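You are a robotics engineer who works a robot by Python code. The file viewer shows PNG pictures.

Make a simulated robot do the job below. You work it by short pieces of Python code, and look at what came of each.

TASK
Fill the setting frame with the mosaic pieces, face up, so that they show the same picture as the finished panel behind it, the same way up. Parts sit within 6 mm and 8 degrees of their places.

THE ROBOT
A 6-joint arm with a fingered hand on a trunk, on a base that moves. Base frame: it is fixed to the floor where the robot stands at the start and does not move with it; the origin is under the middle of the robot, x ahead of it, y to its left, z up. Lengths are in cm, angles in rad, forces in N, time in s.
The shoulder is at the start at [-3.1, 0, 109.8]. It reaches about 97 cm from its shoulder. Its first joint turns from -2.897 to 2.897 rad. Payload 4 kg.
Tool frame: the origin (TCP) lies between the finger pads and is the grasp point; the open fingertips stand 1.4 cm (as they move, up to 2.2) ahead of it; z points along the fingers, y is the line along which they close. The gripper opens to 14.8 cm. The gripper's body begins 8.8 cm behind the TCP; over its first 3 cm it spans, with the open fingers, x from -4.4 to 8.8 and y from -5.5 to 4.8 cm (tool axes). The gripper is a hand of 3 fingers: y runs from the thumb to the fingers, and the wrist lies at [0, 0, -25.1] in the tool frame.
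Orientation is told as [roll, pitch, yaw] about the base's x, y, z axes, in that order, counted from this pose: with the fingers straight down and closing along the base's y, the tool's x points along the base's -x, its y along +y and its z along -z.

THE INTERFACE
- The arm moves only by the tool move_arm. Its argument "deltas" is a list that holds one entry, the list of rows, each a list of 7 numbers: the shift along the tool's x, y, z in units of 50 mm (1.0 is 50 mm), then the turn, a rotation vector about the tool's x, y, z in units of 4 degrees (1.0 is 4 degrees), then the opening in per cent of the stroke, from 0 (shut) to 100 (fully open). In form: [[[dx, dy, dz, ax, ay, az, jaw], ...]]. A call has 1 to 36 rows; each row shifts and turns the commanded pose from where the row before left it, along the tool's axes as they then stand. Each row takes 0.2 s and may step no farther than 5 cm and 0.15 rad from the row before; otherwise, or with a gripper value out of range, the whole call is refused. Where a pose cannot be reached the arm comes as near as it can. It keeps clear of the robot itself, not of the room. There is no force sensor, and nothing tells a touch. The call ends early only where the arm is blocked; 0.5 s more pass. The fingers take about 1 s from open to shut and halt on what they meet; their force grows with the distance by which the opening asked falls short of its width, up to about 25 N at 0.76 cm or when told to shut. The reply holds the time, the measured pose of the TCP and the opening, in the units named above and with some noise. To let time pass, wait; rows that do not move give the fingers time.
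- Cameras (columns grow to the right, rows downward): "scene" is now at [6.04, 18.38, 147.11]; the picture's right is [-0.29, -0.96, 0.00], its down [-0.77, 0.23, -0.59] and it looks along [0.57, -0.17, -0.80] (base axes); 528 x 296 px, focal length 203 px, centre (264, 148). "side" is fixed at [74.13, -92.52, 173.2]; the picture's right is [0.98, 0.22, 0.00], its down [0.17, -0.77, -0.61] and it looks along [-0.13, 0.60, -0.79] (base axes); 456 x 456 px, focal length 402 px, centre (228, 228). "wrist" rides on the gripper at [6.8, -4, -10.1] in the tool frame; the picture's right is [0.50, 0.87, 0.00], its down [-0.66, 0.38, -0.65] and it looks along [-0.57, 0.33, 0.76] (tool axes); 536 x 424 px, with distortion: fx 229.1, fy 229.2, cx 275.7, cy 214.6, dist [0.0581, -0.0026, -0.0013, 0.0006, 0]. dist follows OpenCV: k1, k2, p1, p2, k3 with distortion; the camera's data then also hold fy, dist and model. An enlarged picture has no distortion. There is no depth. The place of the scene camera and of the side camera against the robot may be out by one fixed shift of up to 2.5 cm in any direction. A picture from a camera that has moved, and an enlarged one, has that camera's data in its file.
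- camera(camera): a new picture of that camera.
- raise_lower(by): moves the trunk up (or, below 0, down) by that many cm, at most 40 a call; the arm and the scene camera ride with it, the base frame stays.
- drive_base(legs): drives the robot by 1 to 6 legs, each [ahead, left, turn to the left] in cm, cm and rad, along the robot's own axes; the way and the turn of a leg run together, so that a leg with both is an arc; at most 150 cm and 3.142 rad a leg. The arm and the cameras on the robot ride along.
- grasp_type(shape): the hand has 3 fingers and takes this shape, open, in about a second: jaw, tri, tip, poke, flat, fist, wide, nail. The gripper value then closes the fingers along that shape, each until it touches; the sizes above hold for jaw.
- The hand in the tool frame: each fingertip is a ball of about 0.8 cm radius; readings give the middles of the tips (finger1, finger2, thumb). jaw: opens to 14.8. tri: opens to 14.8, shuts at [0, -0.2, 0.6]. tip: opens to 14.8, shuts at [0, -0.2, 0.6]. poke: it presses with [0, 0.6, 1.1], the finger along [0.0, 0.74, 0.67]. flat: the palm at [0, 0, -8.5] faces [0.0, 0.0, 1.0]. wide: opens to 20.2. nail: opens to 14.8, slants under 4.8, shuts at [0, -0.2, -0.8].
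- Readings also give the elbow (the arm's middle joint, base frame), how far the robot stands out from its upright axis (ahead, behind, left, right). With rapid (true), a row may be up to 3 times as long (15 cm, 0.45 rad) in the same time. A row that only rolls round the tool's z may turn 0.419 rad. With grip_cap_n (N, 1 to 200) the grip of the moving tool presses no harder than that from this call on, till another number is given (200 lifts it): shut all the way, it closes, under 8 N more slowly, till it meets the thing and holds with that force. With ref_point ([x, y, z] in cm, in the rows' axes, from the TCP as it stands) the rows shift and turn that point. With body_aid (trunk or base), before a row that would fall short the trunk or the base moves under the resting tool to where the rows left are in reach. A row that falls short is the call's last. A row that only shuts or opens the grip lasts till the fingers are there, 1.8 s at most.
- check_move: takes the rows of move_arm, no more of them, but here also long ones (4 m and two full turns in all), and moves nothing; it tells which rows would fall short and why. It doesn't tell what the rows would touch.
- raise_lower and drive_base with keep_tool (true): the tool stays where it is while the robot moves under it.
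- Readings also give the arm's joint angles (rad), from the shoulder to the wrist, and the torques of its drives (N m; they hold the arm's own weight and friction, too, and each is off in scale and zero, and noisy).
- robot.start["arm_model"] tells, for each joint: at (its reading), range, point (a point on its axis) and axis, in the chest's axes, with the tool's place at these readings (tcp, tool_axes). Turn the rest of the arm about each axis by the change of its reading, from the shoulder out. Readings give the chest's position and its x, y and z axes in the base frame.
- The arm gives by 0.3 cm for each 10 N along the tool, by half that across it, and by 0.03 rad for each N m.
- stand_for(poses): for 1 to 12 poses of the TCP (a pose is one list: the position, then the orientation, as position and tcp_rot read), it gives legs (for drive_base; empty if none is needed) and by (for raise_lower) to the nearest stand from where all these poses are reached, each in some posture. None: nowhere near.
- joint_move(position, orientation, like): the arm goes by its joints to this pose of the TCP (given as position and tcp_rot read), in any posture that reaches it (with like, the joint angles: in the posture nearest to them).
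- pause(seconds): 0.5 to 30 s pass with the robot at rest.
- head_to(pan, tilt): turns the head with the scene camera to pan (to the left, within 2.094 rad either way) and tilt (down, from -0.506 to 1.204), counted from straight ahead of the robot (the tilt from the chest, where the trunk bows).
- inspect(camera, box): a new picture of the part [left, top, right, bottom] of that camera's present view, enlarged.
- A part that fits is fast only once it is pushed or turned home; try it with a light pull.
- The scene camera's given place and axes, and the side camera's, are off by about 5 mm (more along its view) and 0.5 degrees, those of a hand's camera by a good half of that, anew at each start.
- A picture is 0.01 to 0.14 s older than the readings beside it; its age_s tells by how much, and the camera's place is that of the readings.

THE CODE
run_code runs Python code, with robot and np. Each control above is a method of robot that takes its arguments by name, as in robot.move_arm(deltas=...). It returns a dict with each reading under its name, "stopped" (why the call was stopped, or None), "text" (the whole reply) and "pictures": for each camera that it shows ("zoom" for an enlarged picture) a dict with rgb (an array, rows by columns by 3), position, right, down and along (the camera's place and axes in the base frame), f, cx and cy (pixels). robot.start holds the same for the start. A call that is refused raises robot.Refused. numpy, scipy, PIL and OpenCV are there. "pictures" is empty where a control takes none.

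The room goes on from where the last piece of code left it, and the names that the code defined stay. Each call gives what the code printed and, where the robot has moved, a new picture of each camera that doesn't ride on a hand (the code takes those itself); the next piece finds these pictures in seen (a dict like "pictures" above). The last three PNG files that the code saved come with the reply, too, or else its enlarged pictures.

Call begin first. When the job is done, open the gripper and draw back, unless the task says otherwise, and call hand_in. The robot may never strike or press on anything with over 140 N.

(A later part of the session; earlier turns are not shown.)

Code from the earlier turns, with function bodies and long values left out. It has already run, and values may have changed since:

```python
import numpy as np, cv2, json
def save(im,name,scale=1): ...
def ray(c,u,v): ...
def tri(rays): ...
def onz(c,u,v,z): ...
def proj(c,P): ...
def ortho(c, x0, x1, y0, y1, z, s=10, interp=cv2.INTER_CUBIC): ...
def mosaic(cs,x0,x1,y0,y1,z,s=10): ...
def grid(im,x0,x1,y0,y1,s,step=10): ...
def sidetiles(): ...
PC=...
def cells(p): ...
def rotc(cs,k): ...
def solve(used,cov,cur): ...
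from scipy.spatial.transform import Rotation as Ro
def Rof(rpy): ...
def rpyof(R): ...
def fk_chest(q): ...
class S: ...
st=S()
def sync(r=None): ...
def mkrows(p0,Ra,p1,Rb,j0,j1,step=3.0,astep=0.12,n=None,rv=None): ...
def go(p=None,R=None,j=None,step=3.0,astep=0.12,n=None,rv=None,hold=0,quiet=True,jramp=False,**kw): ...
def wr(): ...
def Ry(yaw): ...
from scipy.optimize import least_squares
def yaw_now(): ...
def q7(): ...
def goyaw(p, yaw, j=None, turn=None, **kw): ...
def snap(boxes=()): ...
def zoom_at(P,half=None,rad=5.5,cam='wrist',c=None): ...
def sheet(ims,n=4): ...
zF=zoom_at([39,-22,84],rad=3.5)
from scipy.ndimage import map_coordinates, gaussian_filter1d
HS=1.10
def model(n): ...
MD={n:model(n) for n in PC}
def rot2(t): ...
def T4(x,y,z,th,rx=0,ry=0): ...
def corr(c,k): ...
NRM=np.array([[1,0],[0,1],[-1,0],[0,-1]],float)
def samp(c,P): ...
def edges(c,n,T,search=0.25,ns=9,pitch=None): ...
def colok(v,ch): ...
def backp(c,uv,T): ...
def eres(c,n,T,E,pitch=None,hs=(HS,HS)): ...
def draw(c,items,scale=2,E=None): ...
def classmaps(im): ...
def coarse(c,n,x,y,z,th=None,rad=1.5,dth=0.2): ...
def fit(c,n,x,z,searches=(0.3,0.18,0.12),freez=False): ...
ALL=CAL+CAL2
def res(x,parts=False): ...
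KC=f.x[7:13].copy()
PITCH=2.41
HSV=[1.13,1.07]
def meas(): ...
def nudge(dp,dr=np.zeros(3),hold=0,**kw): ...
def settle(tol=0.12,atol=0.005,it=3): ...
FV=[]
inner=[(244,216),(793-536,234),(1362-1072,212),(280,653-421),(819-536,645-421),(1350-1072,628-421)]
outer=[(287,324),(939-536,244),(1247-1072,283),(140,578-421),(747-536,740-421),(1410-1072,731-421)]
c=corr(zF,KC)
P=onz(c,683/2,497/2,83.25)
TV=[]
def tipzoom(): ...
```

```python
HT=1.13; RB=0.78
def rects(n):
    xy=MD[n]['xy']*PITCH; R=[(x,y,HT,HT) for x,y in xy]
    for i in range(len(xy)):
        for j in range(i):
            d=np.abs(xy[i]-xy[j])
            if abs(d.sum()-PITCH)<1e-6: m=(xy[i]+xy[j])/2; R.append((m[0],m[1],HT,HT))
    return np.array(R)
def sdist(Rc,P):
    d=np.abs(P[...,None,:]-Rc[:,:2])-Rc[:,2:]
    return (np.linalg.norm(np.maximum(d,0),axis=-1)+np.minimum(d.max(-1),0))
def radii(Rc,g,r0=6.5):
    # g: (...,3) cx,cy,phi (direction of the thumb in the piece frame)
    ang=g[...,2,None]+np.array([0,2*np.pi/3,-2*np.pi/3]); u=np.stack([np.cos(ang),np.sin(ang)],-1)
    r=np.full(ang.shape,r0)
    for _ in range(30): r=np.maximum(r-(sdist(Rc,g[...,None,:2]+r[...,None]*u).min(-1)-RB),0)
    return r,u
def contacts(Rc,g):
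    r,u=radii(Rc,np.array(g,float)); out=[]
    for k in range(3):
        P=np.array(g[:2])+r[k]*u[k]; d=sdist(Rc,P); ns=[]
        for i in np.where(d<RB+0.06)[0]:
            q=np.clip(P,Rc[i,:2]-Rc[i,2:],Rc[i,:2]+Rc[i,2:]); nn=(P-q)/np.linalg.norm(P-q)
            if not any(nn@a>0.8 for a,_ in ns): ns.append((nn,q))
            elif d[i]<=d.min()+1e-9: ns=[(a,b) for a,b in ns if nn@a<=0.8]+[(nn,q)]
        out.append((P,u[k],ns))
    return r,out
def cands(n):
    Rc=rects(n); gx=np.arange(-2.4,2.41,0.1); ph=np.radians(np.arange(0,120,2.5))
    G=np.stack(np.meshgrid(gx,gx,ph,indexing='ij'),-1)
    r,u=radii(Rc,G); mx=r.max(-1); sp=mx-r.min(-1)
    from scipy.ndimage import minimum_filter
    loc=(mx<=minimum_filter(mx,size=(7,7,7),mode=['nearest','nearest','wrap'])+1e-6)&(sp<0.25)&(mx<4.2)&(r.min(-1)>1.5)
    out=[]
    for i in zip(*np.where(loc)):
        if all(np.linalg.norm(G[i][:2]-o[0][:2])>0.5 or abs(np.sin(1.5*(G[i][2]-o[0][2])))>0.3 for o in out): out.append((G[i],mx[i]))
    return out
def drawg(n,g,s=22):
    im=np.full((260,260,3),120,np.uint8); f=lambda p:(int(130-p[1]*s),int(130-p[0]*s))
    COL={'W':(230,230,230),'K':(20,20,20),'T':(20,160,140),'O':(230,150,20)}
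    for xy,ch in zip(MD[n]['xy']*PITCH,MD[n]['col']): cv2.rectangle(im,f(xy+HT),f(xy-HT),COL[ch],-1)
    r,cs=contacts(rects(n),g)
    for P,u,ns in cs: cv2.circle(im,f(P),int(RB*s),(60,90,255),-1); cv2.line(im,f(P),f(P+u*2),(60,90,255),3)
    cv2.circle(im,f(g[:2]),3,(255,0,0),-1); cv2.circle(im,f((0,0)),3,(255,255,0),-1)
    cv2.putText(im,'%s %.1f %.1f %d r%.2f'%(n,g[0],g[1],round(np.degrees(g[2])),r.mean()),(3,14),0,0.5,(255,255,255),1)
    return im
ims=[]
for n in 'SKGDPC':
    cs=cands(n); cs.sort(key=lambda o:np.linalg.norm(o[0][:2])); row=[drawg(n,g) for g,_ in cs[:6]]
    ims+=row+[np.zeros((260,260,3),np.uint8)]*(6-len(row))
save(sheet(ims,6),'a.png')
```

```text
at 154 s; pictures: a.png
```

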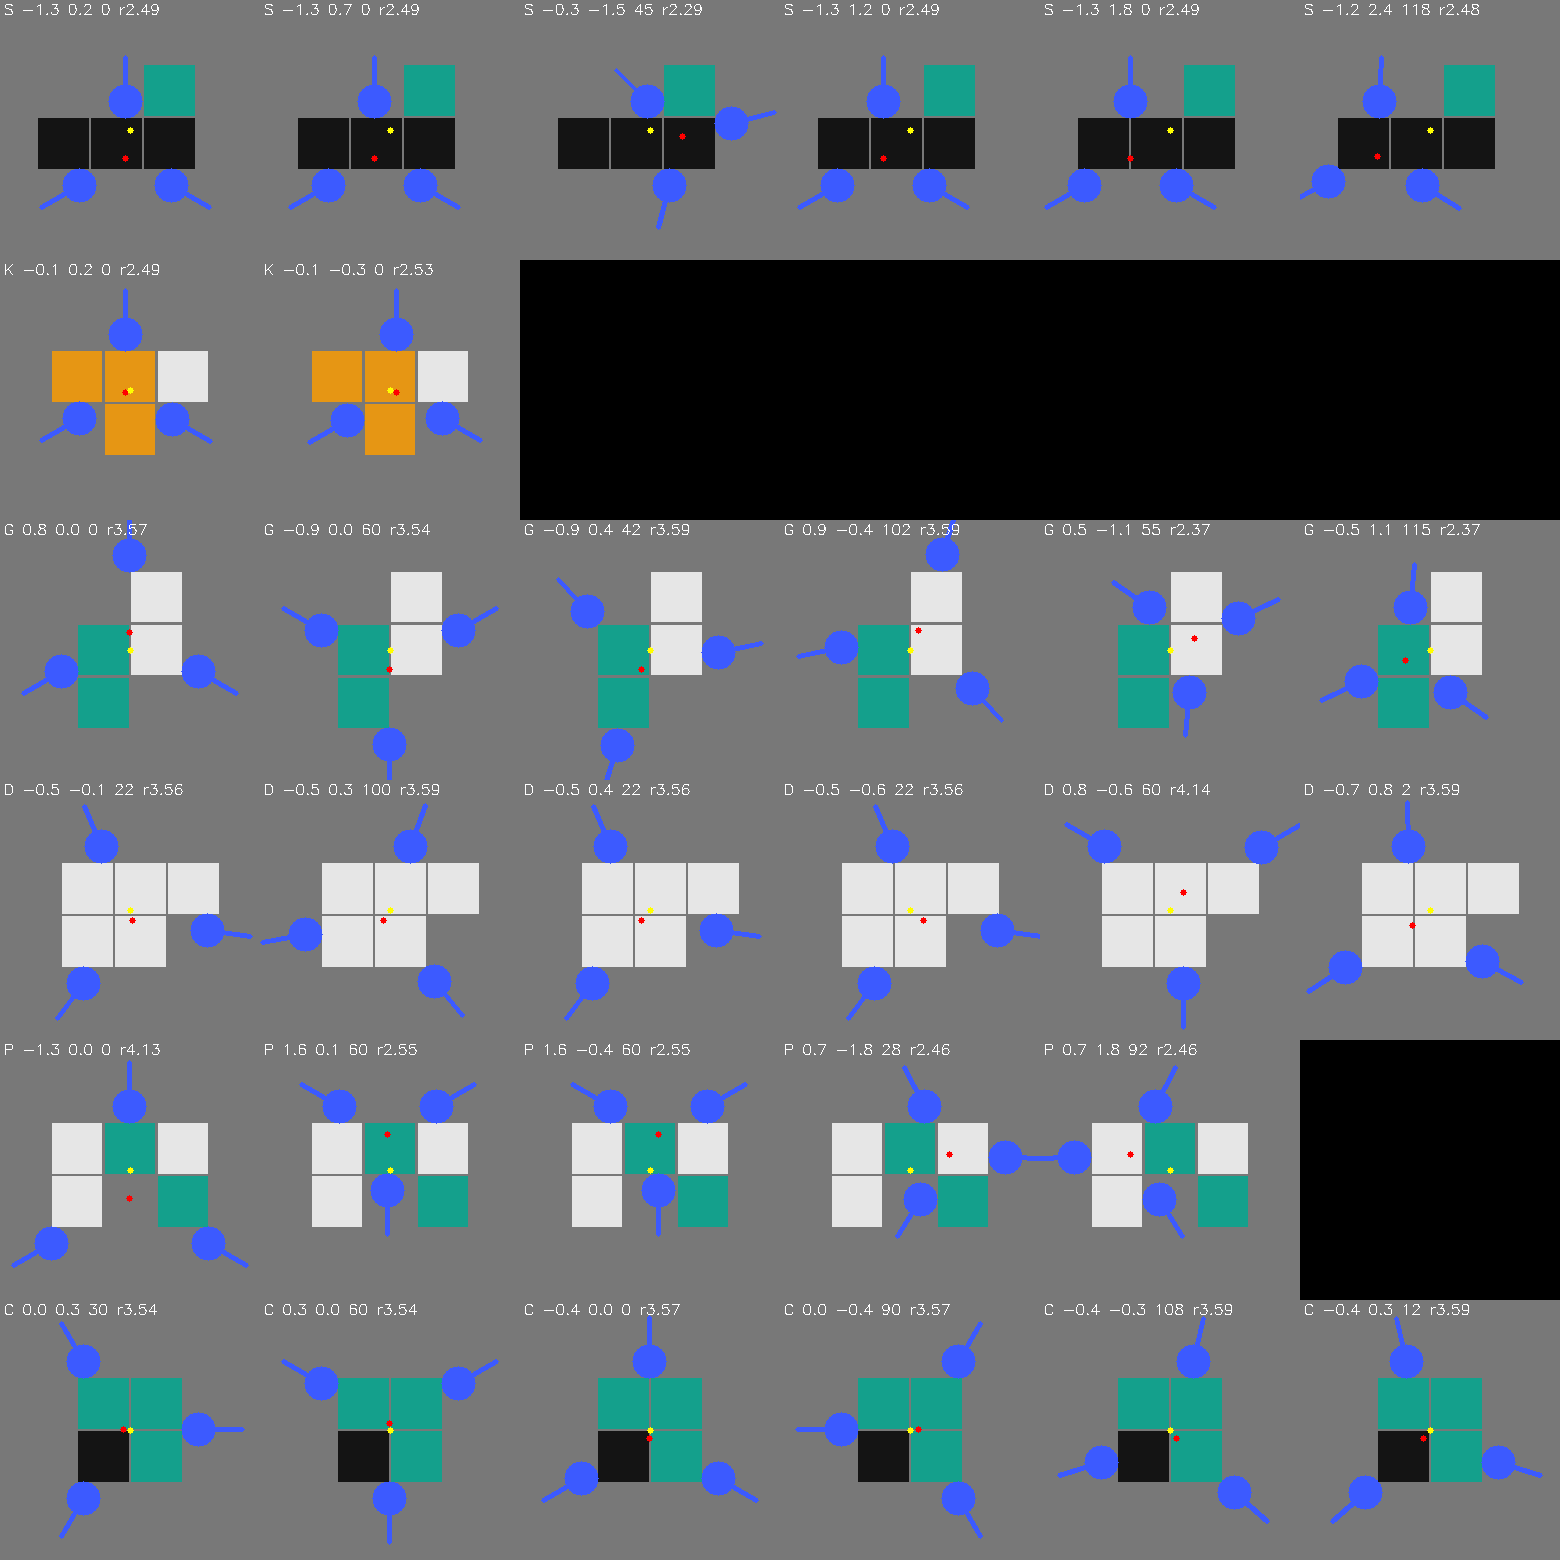

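```python
def refine(n,g):
    Rc=rects(n)
    from scipy.optimize import minimize
    f=minimize(lambda x:radii(Rc,x)[0].max()+0.02*np.linalg.norm((x-g)*[1,1,2]),np.array(g,float),method='Nelder-Mead',options=dict(xatol=1e-3,fatol=1e-4,initial_simplex=np.array(g)+np.vstack([np.zeros(3),np.diag([.08,.08,.04])])))
    return f.x,radii(Rc,f.x)[0].mean()
GR={}
for n in PC:
    cs=cands(n); shape={'A':'L','F':'L','H':'L','I':'L','M':'L','O':'L','Q':'L','S':'L','K':'T','L':'T','R':'T','G':'S','N':'S','B':'P','D':'P','J':'P','P':'U','C':'O','E':'O','T':'O'}[n]
    MD[n]['shape']=shape
    if shape in 'LS':
        m=min(r for g,r in cs); GR[n]=[refine(n,g) for g,r in cs if r<m+0.04]
    else:
        xy=MD[n]['xy']*PITCH; GR[n]=[]
        for k in range(4):
            u=rot2(k*np.pi/2)@[1,0]
            has=lambda p:np.linalg.norm(xy-p,axis=1).min()<0.1
            v=np.array([-u[1],u[0]])
            if shape in 'TU':
                for p in xy:
                    if has(p+v*PITCH) and has(p-v*PITCH) and not has(p+u*PITCH) and (has(p-u*PITCH) if shape=='T' else has(p+(u+v)*PITCH)):
                        r=(2*HT+2*RB)/1.5; GR[n].append((np.r_[p+u*(HT+RB-r),k*np.pi/2],r))
            else:
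                for p in xy:
                    if has(p+[PITCH,0]) and has(p+[0,PITCH]) and has(p+[PITCH,PITCH]):
                        g=np.r_[p+PITCH/2-u*0.42,k*np.pi/2]; r=radii(rects(n),g)[0]
                        if r.max()-r.min()<0.15: GR[n].append((g,r.mean()))
save(sheet([drawg(n,g) for n in PC for g,r in GR[n]],7),'a.png')
POSE={}
def see(n,x=None,z=None,do_coarse=True,rad=1.0,dth=0.15,freez=True):
    x=POSE[n][:3] if x is None else x; z=POSE[n][3] if z is None else z
    c=corr(zoom_at([x[0],x[1],z],rad=5.0),KC); sc=-1
    if do_coarse: sc,x=coarse(c,n,x[0],x[1],z,x[2],rad=rad,dth=dth)
    x,E,e=fit(c,n,x,z,freez=freez)
    if not freez: x=np.r_[x,z]
    c['E']=E; st.c=c; st.info=(round(float(sc),2),len(E),round(float(e),3))
    return x
def Tof(x): return T4(x[0],x[1],x[3],x[2])
def jaw_for(r): return float(np.clip((2*r-1.6)/14.8*100,0,100))
def gpose(x,g,k,h):
    return np.r_[x[:2]+rot2(x[2])@g[:2],x[3]+h+0.62], x[2]+g[2]+np.pi/2+k*2*np.pi/3
def wrap(a): return (a+np.pi)%(2*np.pi)-np.pi
POSE['O']=np.array([57.35,-15.7,-2.425,83.04])
g,rg=GR['O'][0]; print(g,rg)
p,yaw=gpose(POSE['O'],g,1,0.1); print(p,wrap(yaw))
go([49,-40,89]); goyaw(p+[0,0,4],yaw,jaw_for(rg+0.7)); print(settle())
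x=see('O'); print(x,st.info); save(draw(st.c,[('O',Tof(x))],2,st.c['E']),'b.png')
```

```text
[0.30654252 1.51200592 1.83305125] 2.2835708503347423
[ 58.11196669 -17.04146822  83.76      ] 3.073242684014989
(array([ 0.05, -0.05,  0.  ]), array([ 0.   ,  0.002, -0.004]))
[ 57.62056367 -15.51300767  -2.43536878  83.4147929 ] (0.62, 75, 0.023)
at 159 s; pictures: scene, side, a.png, b.png
```

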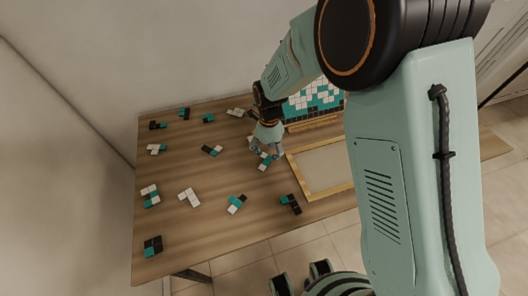

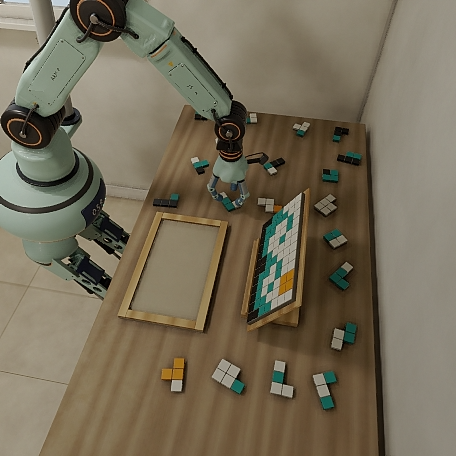

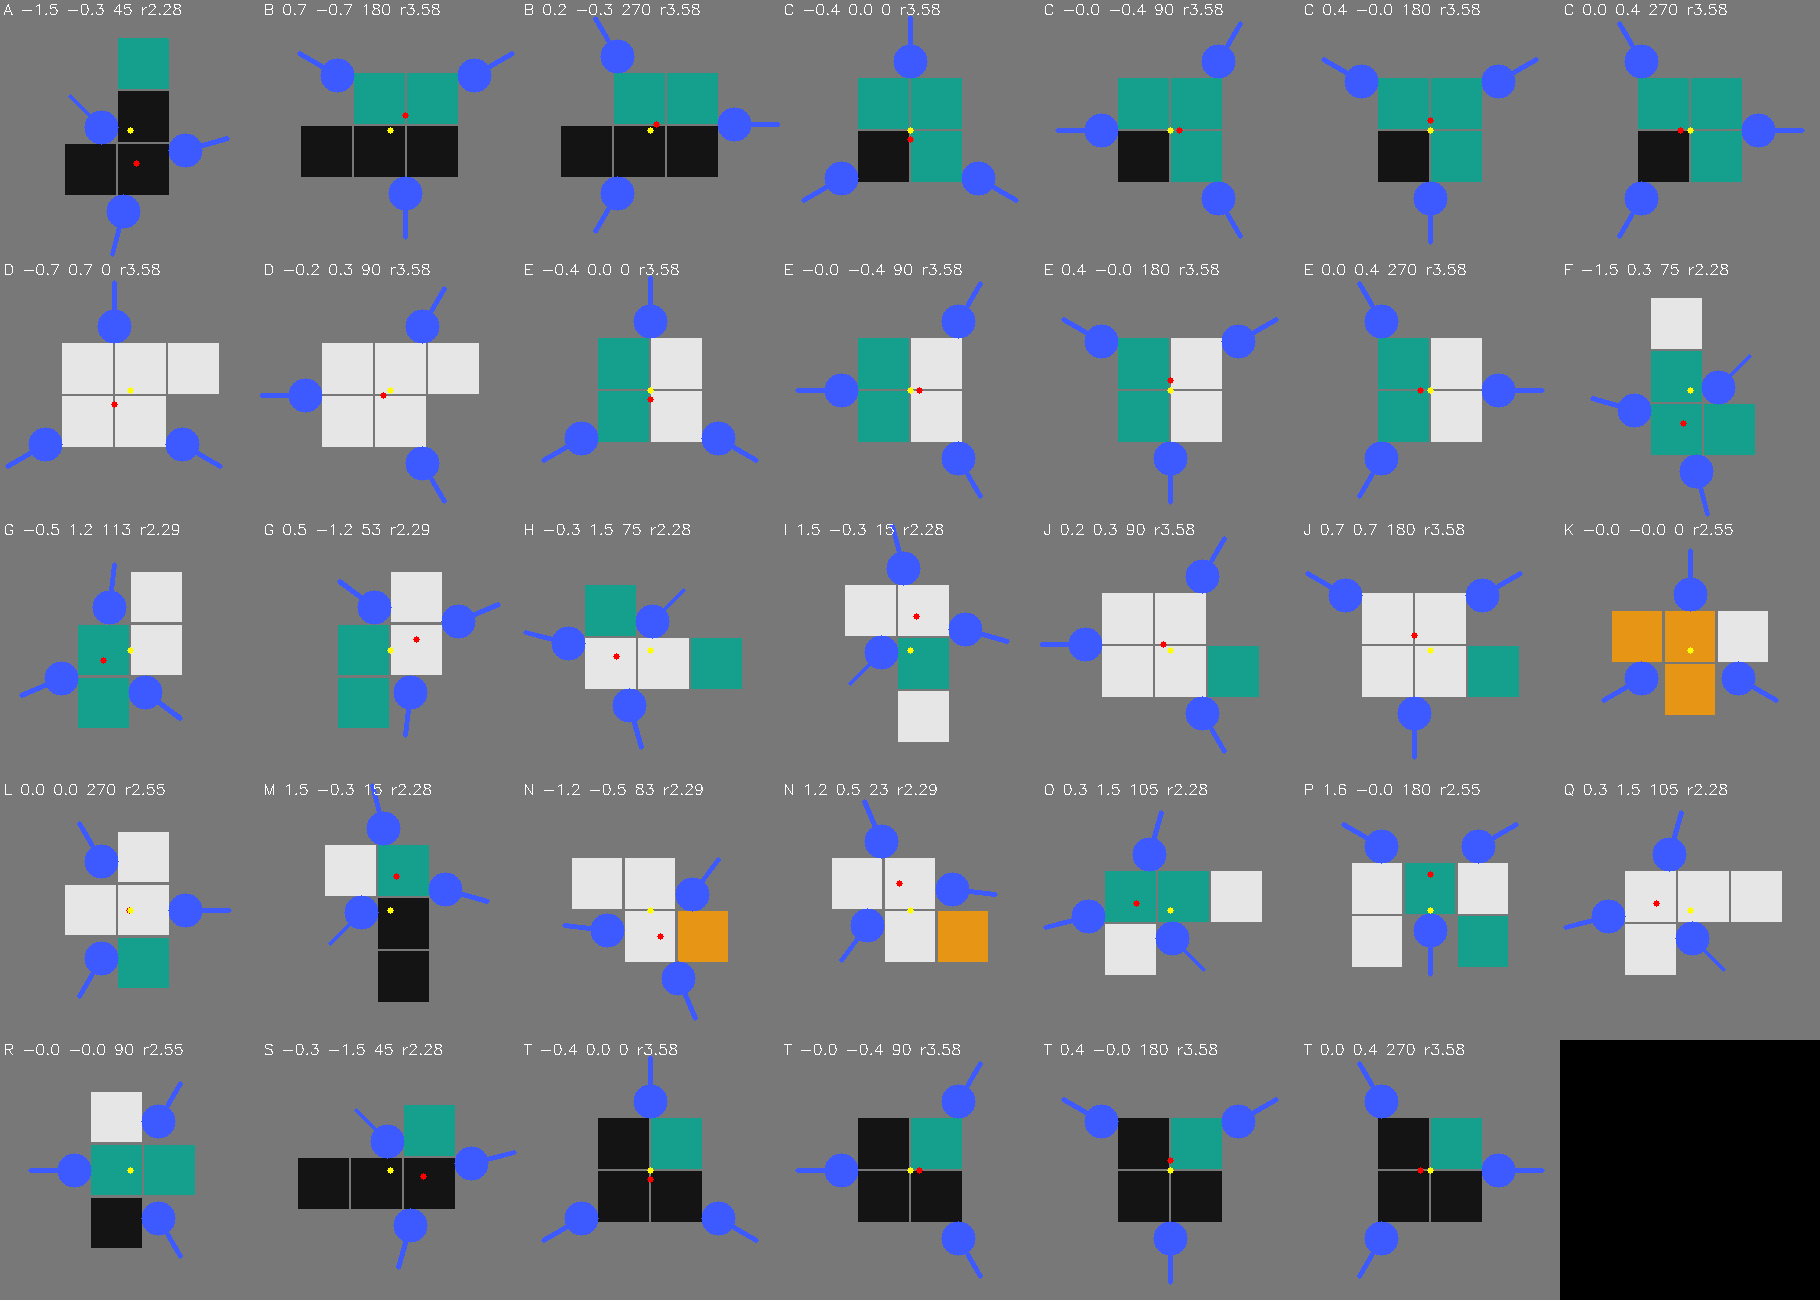

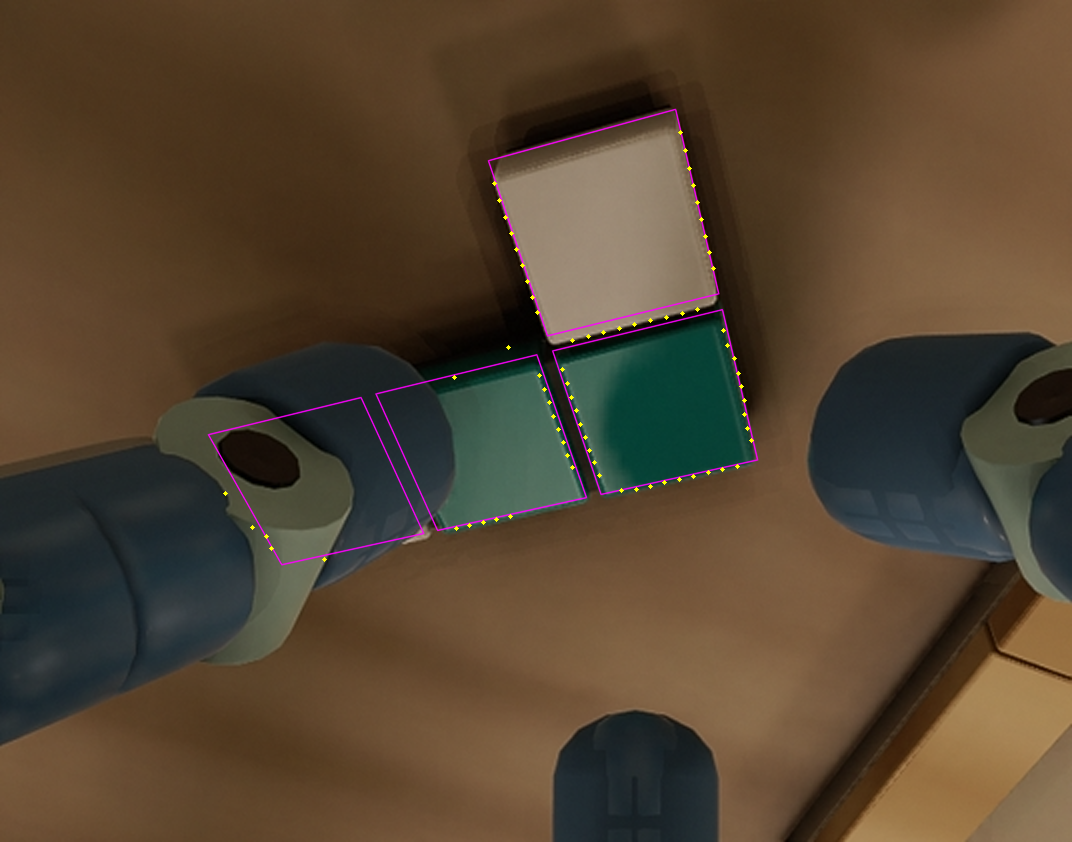

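```python
def finger_caps(c):
    out=[]; r0=c['fr']
    for a in np.radians([30,150,270]):
        u=np.array([np.cos(a),np.sin(a),0]); zz=np.array([0,0,1.])
        pts=[u*r0+zz*0.55,u*(r0+1.35)-zz*0.85,u*(3.9+0.62*r0)-zz*(3.3+0.05*r0),u*3.8-zz*9.5]
        for A,B,ra in zip(pts[:-1],pts[1:],(0.9,1.0,1.1)):
            for t in np.linspace(0,1,9): out.append(np.r_[A+(B-A)*t,ra])
    return np.array(out)
def hidden(c,P):
    if 'fr' not in c: return np.zeros(P.shape[:-1],bool)
    if 'caps' not in c:
        k=finger_caps(c); c['caps']=np.c_[k[:,:3]@c['tR'].T+c['tp'],k[:,3]]
    d=P-c['position']; L=np.linalg.norm(d,axis=-1,keepdims=True); d=d/L
    v=c['caps'][:,:3]-c['position']; t=d@v.T
    return (((v*v).sum(1)-t*t<c['caps'][:,3]**2)&(t<L+0.3)).any(-1)
def edges(c,n,T,search=0.25,ns=9,pitch=None):
    m=MD[n]; out=[]; ds=np.arange(-search-0.1,search+0.1001,0.01); ts=np.linspace(-0.8,0.8,ns)
    cl=(np.linalg.inv(T)@np.r_[c['position'],1])[:3]
    for i,xy in enumerate(m['xy']*(pitch or PITCH)):
        for e,nr in enumerate(NRM):
            tg=np.array([-nr[1],nr[0]])
            L=xy+ts[:,None,None,None]*tg+np.array([-.06,-.03,0,.03,.06])[None,:,None,None]*tg+(HS+ds)[None,None,:,None]*nr
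            P=L@T[:3,:2].T+T[:3,3]
            col,ok,uv=samp(c,P); col=col.mean(1); ok=ok.all((1,2)); uv=uv[:,2]
            ok&=~hidden(c,P[:,2,[5,len(ds)//2,len(ds)//2+8]]).any(1)
            g=gaussian_filter1d(col,2.0,axis=1,order=1,mode='nearest')
            v=cl-np.r_[xy+HS*nr,0]; face=(v[:2]@nr)/v[2]
            for a in range(ns):
                if not ok[a]: continue
                ins=col[a,:6].mean(0)
                if not colok(ins,m['col'][i]): continue
                gm=np.linalg.norm(g[a],axis=1); gm[:8]=0; gm[-6:]=0
                if gm.max()<1.0: continue
                thr=max(0.9,(0.45 if face<0.05 else 0.25)*gm.max())
                pk=[b for b in range(9,len(ds)-7) if gm[b]>=gm[b-1] and gm[b]>gm[b+1] and gm[b]>thr]
                if not pk: continue
                b=pk[0]; den=gm[b-1]-2*gm[b]+gm[b+1]; fr=0.5*(gm[b-1]-gm[b+1])/den if den else 0
                p=uv[a,b]+fr*(uv[a,b+1]-uv[a,b])
                out.append((p[0],p[1],i,e,face,gm[b]))
    return np.array(out).reshape(-1,6)
def colok(v,ch):
    r,g,b=(v/16)**2-4; mx=max(r,g,b,1)
    if ch=='W': return mx>55 and b>0.62*r and g<1.02*r and b<1.02*r
    if ch=='T': return g>1.15*r+3 and g>0.98*b and g>25
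    if ch=='O': return r>70 and b<0.5*r and g<0.82*r
    if ch=='K': return mx<135 and b>0.55*r and g<1.15*r+2 and b<1.2*r+3
def irls(fun,x,prior=None,it=6,sc=(0.12,0.08,0.05,0.04,0.035,0.035)):
    x=np.array(x,float)
    for s in sc[:it]:
        e=fun(x); w=1/np.sqrt(1+(e/s)**2)**2
        f=least_squares(lambda y:np.r_[fun(y)*w/0.05,prior(y) if prior else []],x,method='lm' if len(e)>len(x) else 'trf'); x=f.x
    return x,fun(x),f
def fit(c,n,x,z,searches=(0.35,0.2,0.14,0.14),freez=False,zs=0.15):
    x=np.array(list(x[:3])+[z],float); x0=x.copy()
    for k,s in enumerate(searches):
        E=edges(c,n,Tof(x),s)
        sz=zs if (freez and k>0) else 1e-3
        x,e,f=irls(lambda y:eres(c,n,Tof(y),E,hs=HSV),x,lambda y:np.r_[(y[3]-z)/sz,(y[:3]-x0[:3])/[1,1,0.3]])
    return (x if freez else x[:3]),E,np.median(np.abs(e))
_zoom_at=zoom_at
def zoom_at(P,**kw):
    z=_zoom_at(P,**kw)
    if z['cam']=='wrist' and st.r['shape']!='poke': z['fr']=np.linalg.norm(np.array(st.r['fingertips'])[:,:2],axis=1).mean()
    return z
def draw(c,items,scale=2,E=None,mask=False):
    im=cv2.resize(np.ascontiguousarray(c['rgb']),None,fx=scale,fy=scale,interpolation=cv2.INTER_CUBIC)
    for n,T in items:
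        for xy in MD[n]['xy']*PITCH:
            L=xy+HS*np.array([[1,1],[-1,1],[-1,-1],[1,-1]]); uv=(proj(c,L@T[:3,:2].T+T[:3,3])+0.5)*scale-0.5
            if np.abs(uv).max()<1e4: cv2.polylines(im,[np.round(uv*16).astype(np.int32)],True,(255,0,255),1,cv2.LINE_AA,4)
    if E is not None:
        for e in E: cv2.circle(im,(int((e[0]+.5)*scale),int((e[1]+.5)*scale)),max(1,int(scale)),(255,255,0),-1)
    if mask:
        h,w=c['rgb'].shape[:2]; U,V=np.meshgrid(np.arange(0,w,2),np.arange(0,h,2))
        d=((U-c['cx'])/c['f'])[...,None]*c['right']+((V-c['cy'])/c['f'])[...,None]*c['down']+c['along']
        m=cv2.resize(hidden(c,c['position']+d*30).astype(np.uint8),(im.shape[1],im.shape[0]))
        cv2.drawContours(im,cv2.findContours(m,cv2.RETR_LIST,cv2.CHAIN_APPROX_NONE)[0],-1,(0,255,0),1)
    return im
x=see('O'); print(x,st.info); save(draw(st.c,[('O',Tof(x))],2,st.c['E'],True),'b.png')
out=[]
for c in ALL:
    cc=corr(c,KC); sc,x=coarse(cc,'O',57.4,-15.6,83.05,-2.42); x,E,e=fit(cc,'O',x,83.05,freez=True,zs=1); out.append(np.r_[x,e])
out=np.array(out); print(out.mean(0),out.std(0)); print(out[:,3].round(2))
```

```text
[ 57.27481524 -15.64132674  -2.44096397  82.84919081] (0.63, 97, 0.023)
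[ 57.33341594 -15.71180375  -2.42770631  83.0389168    0.01240873] [0.060357   0.070248   0.0047471  0.07577096 0.00261895]
[82.97 83.1  83.22 83.23 83.02 83.06 82.99 83.04 83.17 82.95 83.07 83.06 83.03 83.   83.02 82.94 82.95 83.   82.94 83.05 83.04 83.06 82.99 83.11 83.08 83.04
 82.93]
at 159 s; pictures: b.png
```

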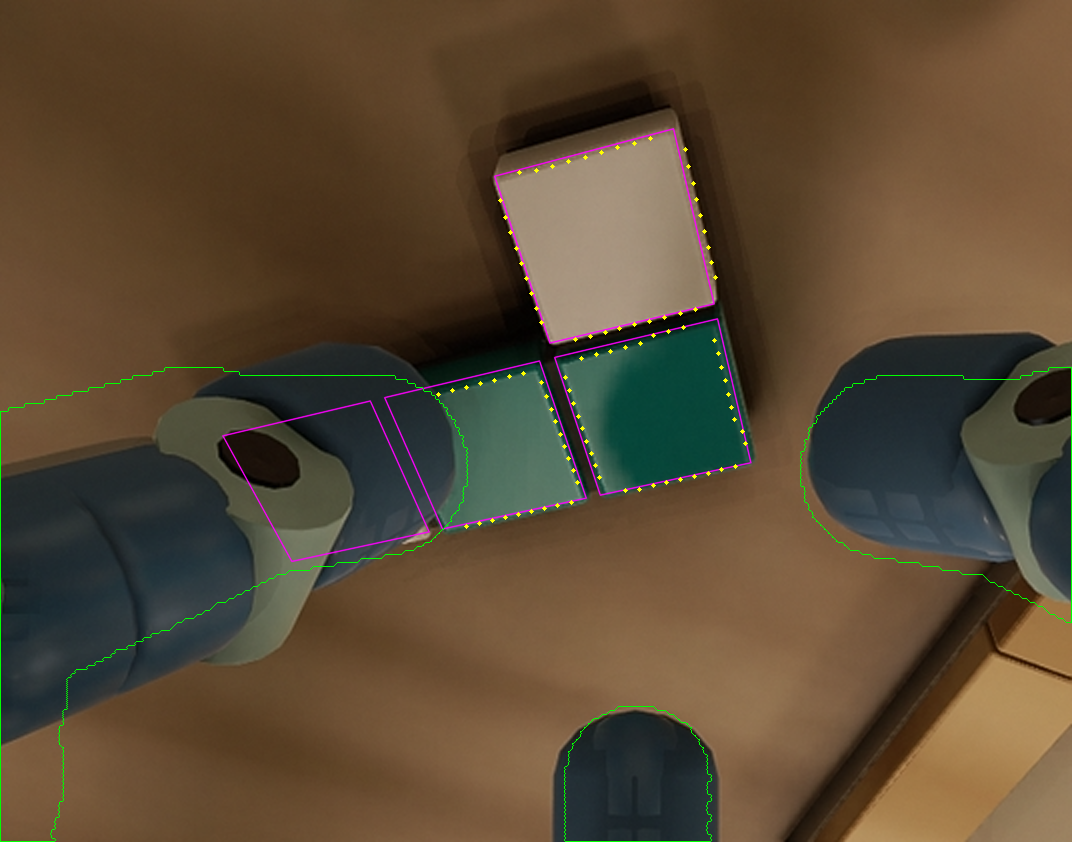

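```python
def finger_caps(c):
    out=[]; r0=c['fr']
    for a in np.radians([30,150,270]):
        u=np.array([np.cos(a),np.sin(a),0]); zz=np.array([0,0,1.])
        pts=[u*(r0+0.1)+zz*0.6,u*(r0+1.25)-zz*0.3,u*(3.3+0.62*r0)-zz*(3.3+0.05*r0),u*3.8-zz*9.5]
        for A,B,ra in zip(pts[:-1],pts[1:],(1.0,1.05,1.05)):
            for t in np.linspace(0,1,9): out.append(np.r_[A+(B-A)*t,ra])
    return np.array(out)
p,yaw=gpose(POSE['O'],g,1,0.1)
goyaw(p+[0,0,1.2],yaw); print(settle(0.08)); go(p); print(settle(0.08))
x=see('O',freez=False); print(x,st.info); a=draw(st.c,[('O',Tof(x))],1,st.c['E'],True)
p2,yaw2=gpose(x,g,1,0.1); print(p2-meas()[0],wrap(yaw2-rpyof(meas()[1])[2]))
save(a,'a.png',2)
z=robot.inspect(camera='side',box=[205,175,255,220])['pictures']['zoom']; save(z['rgb'],'b.png',2)
```

```text
(array([ 0.07,  0.  , -0.01]), array([0.   , 0.004, 0.003]))
(array([-0.13,  0.13, -0.02]), array([0.001, 0.004, 0.002]))
[ 57.33657    -15.64708627  -2.42788697  83.04      ] (0.61, 132, 0.034)
[ 0.11466075 -0.08074866  0.02      ] -0.0046442837900939615
at 163 s; pictures: scene, side, a.png, b.png
```

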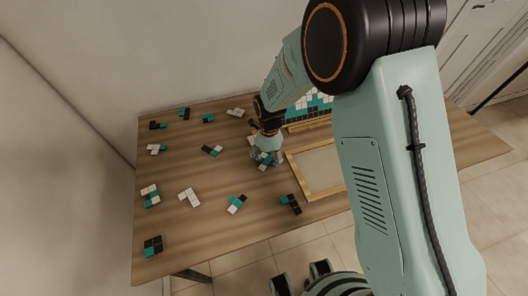

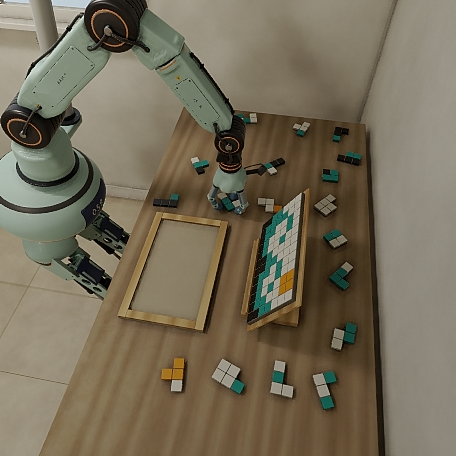

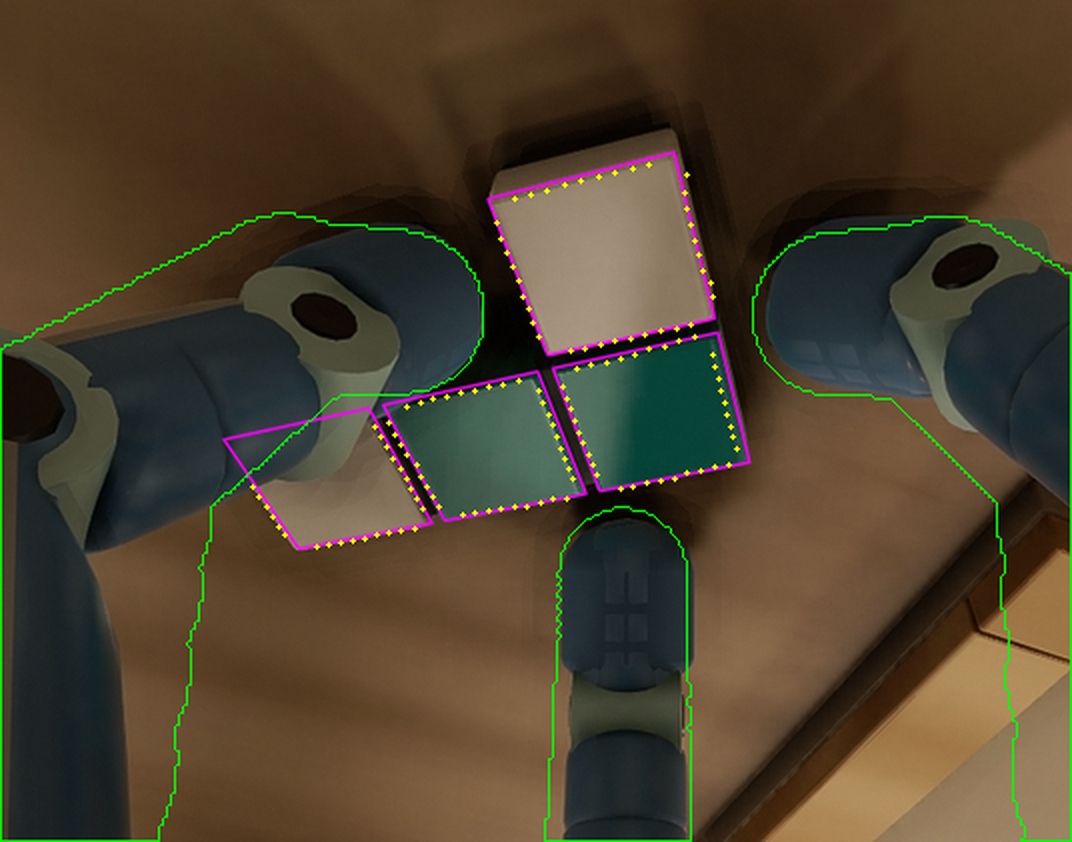

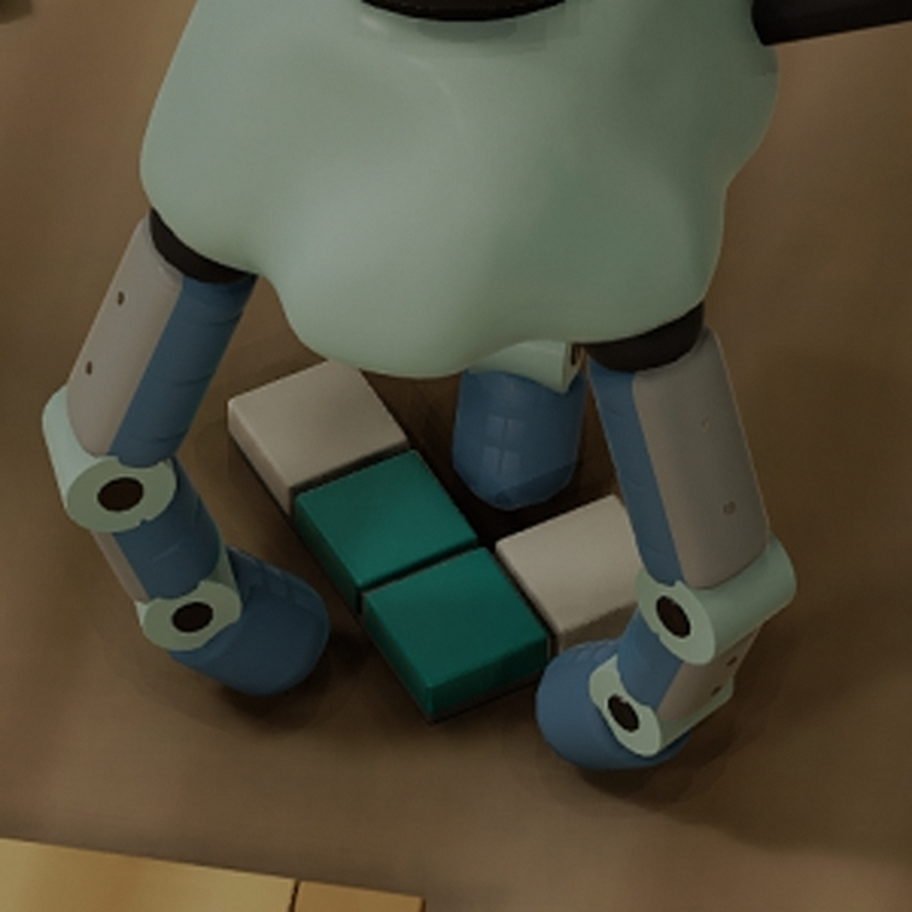

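```python
def sidez(P,rad=6):
    c=robot.start['pictures']['side']; uv=proj(c,np.array(P)+[0,0,1.0]); h=max(38,rad*c['f']/((np.array(P)-c['position'])@c['along'])) if rad>6 else rad*4
    return robot.inspect(camera='side',box=[int(uv[0]-h),int(uv[1]-h),int(uv[0]+h),int(min(456,uv[1]+h))])['pictures']['zoom']
def inhand(n,Tt):
    # Tt: piece pose in the tool frame (guess) -> 6-dof refit
    p,R=meas(); Tw=np.eye(4); Tw[:3,:3]=R; Tw[:3,3]=p; T0=Tw@Tt
    c=corr(zoom_at(T0[:3,3],rad=5.0),KC); y=np.zeros(6)
    def Tf(y):
        T=T0.copy(); T[:3,:3]=Ro.from_rotvec(y[3:]).as_matrix()@T0[:3,:3]; T[:3,3]+=y[:3]; return T
    for k,s in enumerate((0.35,0.25,0.16,0.14)):
        E=edges(c,n,Tf(y),s); sg=np.array([1,1,0.15,0.04,0.04,0.3]) if k else np.array([1,1,0.02,0.005,0.005,0.3])
        y,e,f=irls(lambda y:eres(c,n,Tf(y),E,hs=HSV),y,lambda y:y/sg)
    c['E']=E; st.c=c; st.info=(len(E),round(float(np.median(np.abs(e))),3))
    return np.linalg.inv(Tw)@Tf(y),Tf(y)
def toolT():
    p,R=meas(); Tw=np.eye(4); Tw[:3,:3]=R; Tw[:3,3]=p; return Tw
def desc(T):
    th=np.arctan2(T[1,0],T[0,0]); return np.r_[T[:3,3],th,T[2,0],T[2,1]].round(3)
Tt0=np.linalg.inv(toolT())@Tof(x)
r=go(j=0,hold=1,grip_cap_n=5); print(r['width'],r['fingertips'],r['position'],r['clock'])
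Tt,Tw=inhand('O',Tt0); print(desc(Tw),st.info); a=draw(st.c,[('O',Tw)],1,st.c['E'])
r=go(st.p+[0,0,1.6],step=0.8); print(r['width'],r['fingertips'],r['position'])
Tt2,Tw=inhand('O',Tt); print(desc(Tw),st.info); b=draw(st.c,[('O',Tw)],1,st.c['E'])
print(Tt0[:3,3].round(2),Tt[:3,3].round(2),Tt2[:3,3].round(2))
save(np.hstack([a,b]),'a.png',1.7); save(sidez(st.p)['rgb'],'b.png',2)
```

```text
2.86 [[1.87, 1.05, 0.5], [-1.86, 1.0, 0.61], [-0.05, -2.24, 0.47]] [57.99, -16.92, 83.72] 164.1
[ 57.19  -15.663  82.932  -2.424  -0.011  -0.025] (92, 0.015)
2.84 [[1.87, 1.05, 0.5], [-1.86, 1.0, 0.61], [0.0, -2.17, 0.53]] [58.06, -16.98, 85.26]
[ 57.145 -15.602  84.485  -2.435   0.015  -0.004] (95, 0.025)
[-0.72 -1.22  0.7 ] [-0.88 -1.2   0.79] [-1.   -1.31  0.78]
at 165 s; pictures: scene, side, a.png, b.png
```

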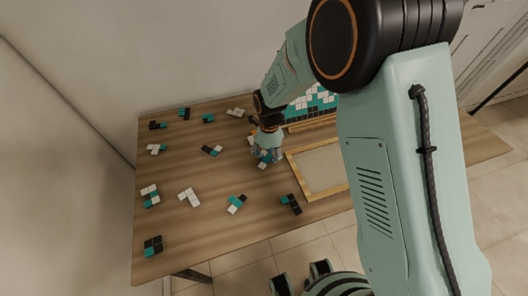

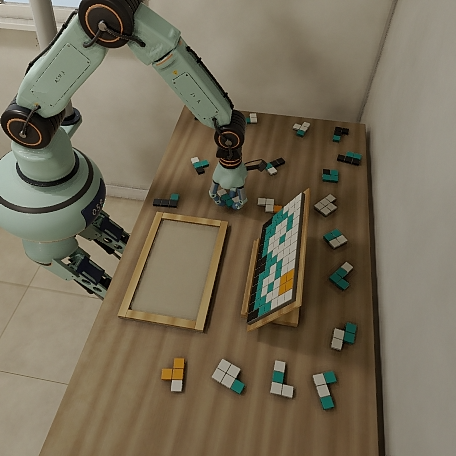

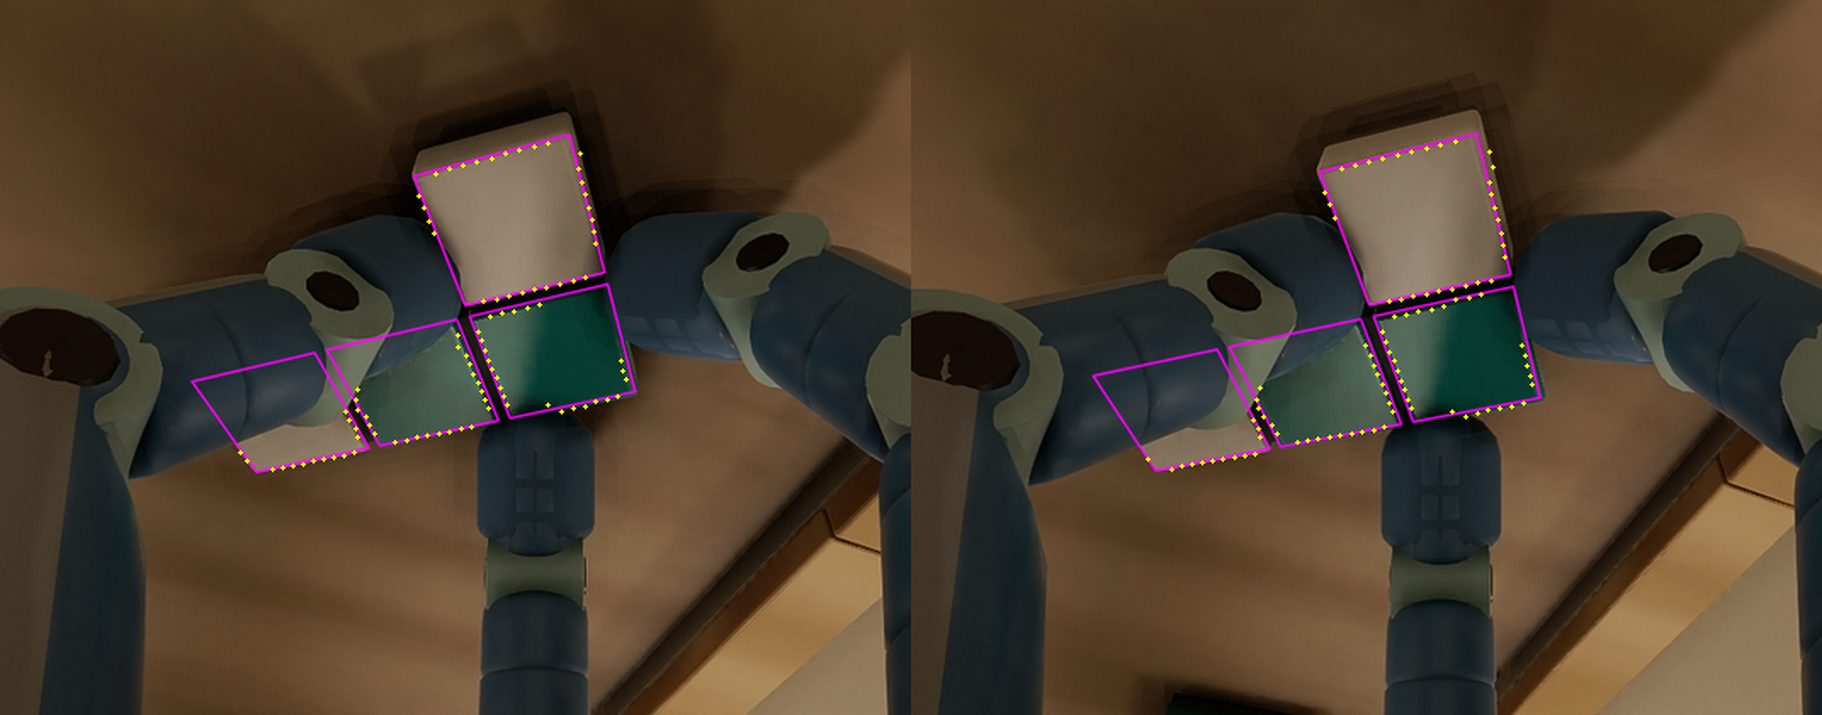

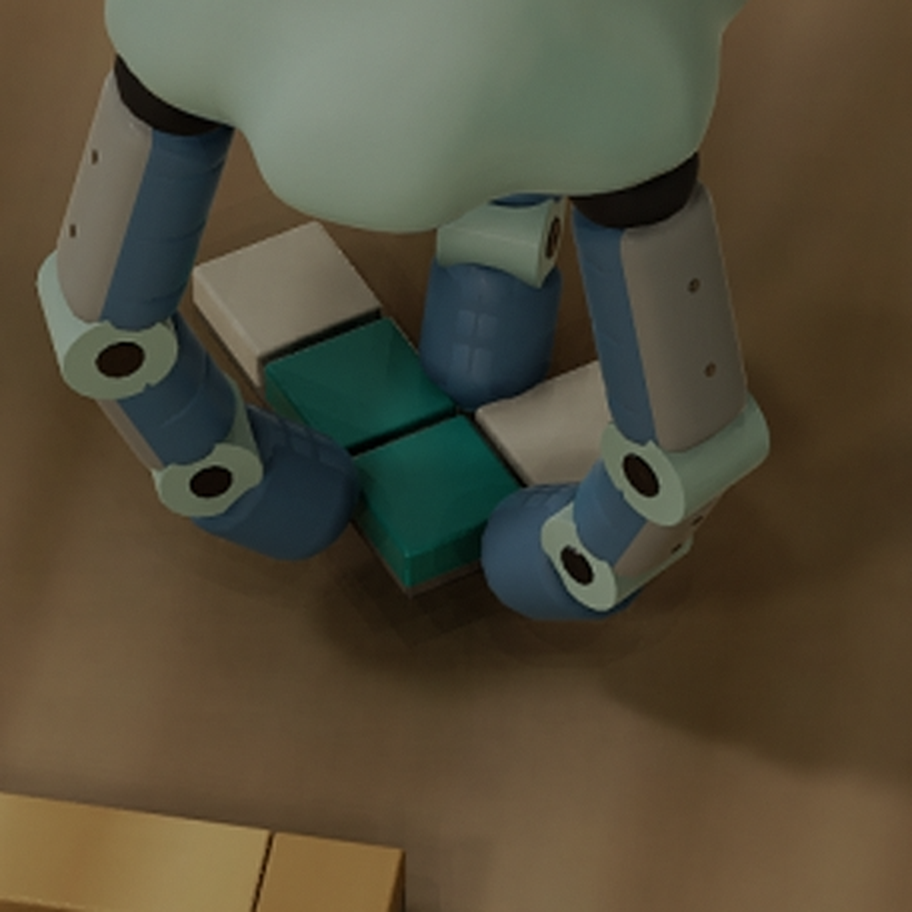

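```python
def inhand(n,Tt,tilt=False,searches=(0.35,0.22,0.16,0.14)):
    Tw=toolT(); T0=Tw@Tt
    c=corr(zoom_at(T0[:3,3],rad=5.0),KC); y=np.zeros(6)
    def Tf(y):
        T=T0.copy(); T[:3,:3]=Ro.from_rotvec(y[3:]).as_matrix()@T0[:3,:3]; T[:3,3]+=y[:3]; return T
    for k,s in enumerate(searches):
        E=edges(c,n,Tf(y),s); sg=np.array([1,1,0.15,0.04,0.04,0.3]) if (k and tilt) else np.array([1,1,0.002,0.0005,0.0005,0.3])
        y,e,f=irls(lambda y:eres(c,n,Tf(y),E,hs=HSV),y,lambda y:y/sg)
    c['E']=E; st.c=c; st.info=(len(E),round(float(np.median(np.abs(e))),3))
    return np.linalg.inv(Tw)@Tf(y),Tf(y)
ims=[]
Tt,Tw=inhand('O',Tt0)
for trial,h in enumerate([0.25,0.4]):
    go(st.p+[0,0,-1.2],step=0.6); Tt,Tw=inhand('O',Tt); print('before release',desc(Tw),st.info,st.r['position'])
    r=go(j=jaw_for(rg+0.35),hold=1); print(r['width'],r['fingertips'])
    x=see('O',x=desc(Tw)[[0,1,3]],z=83.04,freez=False,do_coarse=False); print('after',x.round(3),st.info,st.r['position'])
    ims.append(draw(st.c,[('O',Tof(x))],1,st.c['E']))
    p,yaw=gpose(x,g,1,h); goyaw(p,yaw,jaw_for(rg+0.5)); print(settle(0.07))
    x=see('O',x=x,z=83.04,freez=False,do_coarse=False); Tt0=np.linalg.inv(toolT())@Tof(x); print('open',Tt0[:3,3].round(2))
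    r=go(j=0,hold=1,grip_cap_n=5); print(r['width'],r['fingertips'],r['position'])
    Tt,Tw=inhand('O',Tt0); print('shut',Tt[:3,3].round(2),st.info); ims.append(draw(st.c,[('O',Tw)],1,st.c['E']))
    r=go(st.p+[0,0,1.6],step=0.8); print(r['width'],r['fingertips'],r['position'])
    Tt,Tw=inhand('O',Tt); print('lifted',Tt[:3,3].round(2),st.info); ims.append(draw(st.c,[('O',Tw)],1,st.c['E']))
    if r['width']<1.5: break
save(sheet(ims,3),'a.png',1.1); save(sidez(st.p)['rgb'],'b.png',2)
```

```text
before release [ 57.274 -15.577  83.39   -2.438  -0.      0.   ] (94, 0.032) [57.91, -17.0, 84.09]
3.65 [[2.23, 1.34, 0.51], [-2.3, 1.31, 0.74], [0.01, -2.63, 0.52]]
after [ 57.268 -15.606  -2.403  83.04 ] (-1.0, 114, 0.046) [57.91, -16.99, 84.11]
(array([-0.15,  0.05, -0.09]), array([ 0.002,  0.003, -0.002]))
open [-0.79 -1.16  0.78]
2.6 [[1.75, 1.06, 0.48], [-1.62, 0.97, 0.6], [0.0, -1.92, 0.57]] [57.91, -16.88, 83.82]
shut [-0.72 -1.17  0.78] (86, 0.027)
2.49 [[1.55, 0.88, 0.37], [-1.43, 0.79, 0.43], [0.06, -1.77, 0.53]] [57.85, -16.84, 85.66]
lifted [-0.88 -1.06  0.78] (12, 0.01)
before release [ 57.454 -15.289  83.54   -2.379   0.003  -0.   ] (48, 0.025) [58.04, -16.88, 84.32]
3.72 [[2.35, 1.3, 0.62], [-2.32, 1.29, 0.64], [0.01, -2.63, 0.59]]
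after [ 57.173 -15.4    -2.362  83.04 ] (-1.0, 116, 0.034) [58.04, -16.87, 84.34]
(array([ 0.05, -0.03,  0.05]), array([ 0.001, -0.001,  0.   ]))
open [-0.93 -1.23  1.07]
2.39 [[1.47, 0.93, 0.45], [-1.46, 0.89, 0.47], [0.04, -1.73, 0.42]] [57.98, -16.74, 84.19]
shut [-0.8  -1.13  1.07] (61, 0.034)
2.26 [[1.12, 0.74, 0.42], [-1.34, 0.7, 0.45], [0.0, -1.77, 0.47]] [57.91, -16.83, 85.77]
lifted [-0.86 -1.22  1.07] (3, 0.011)
at 177 s; pictures: scene, side, a.png, b.png
```

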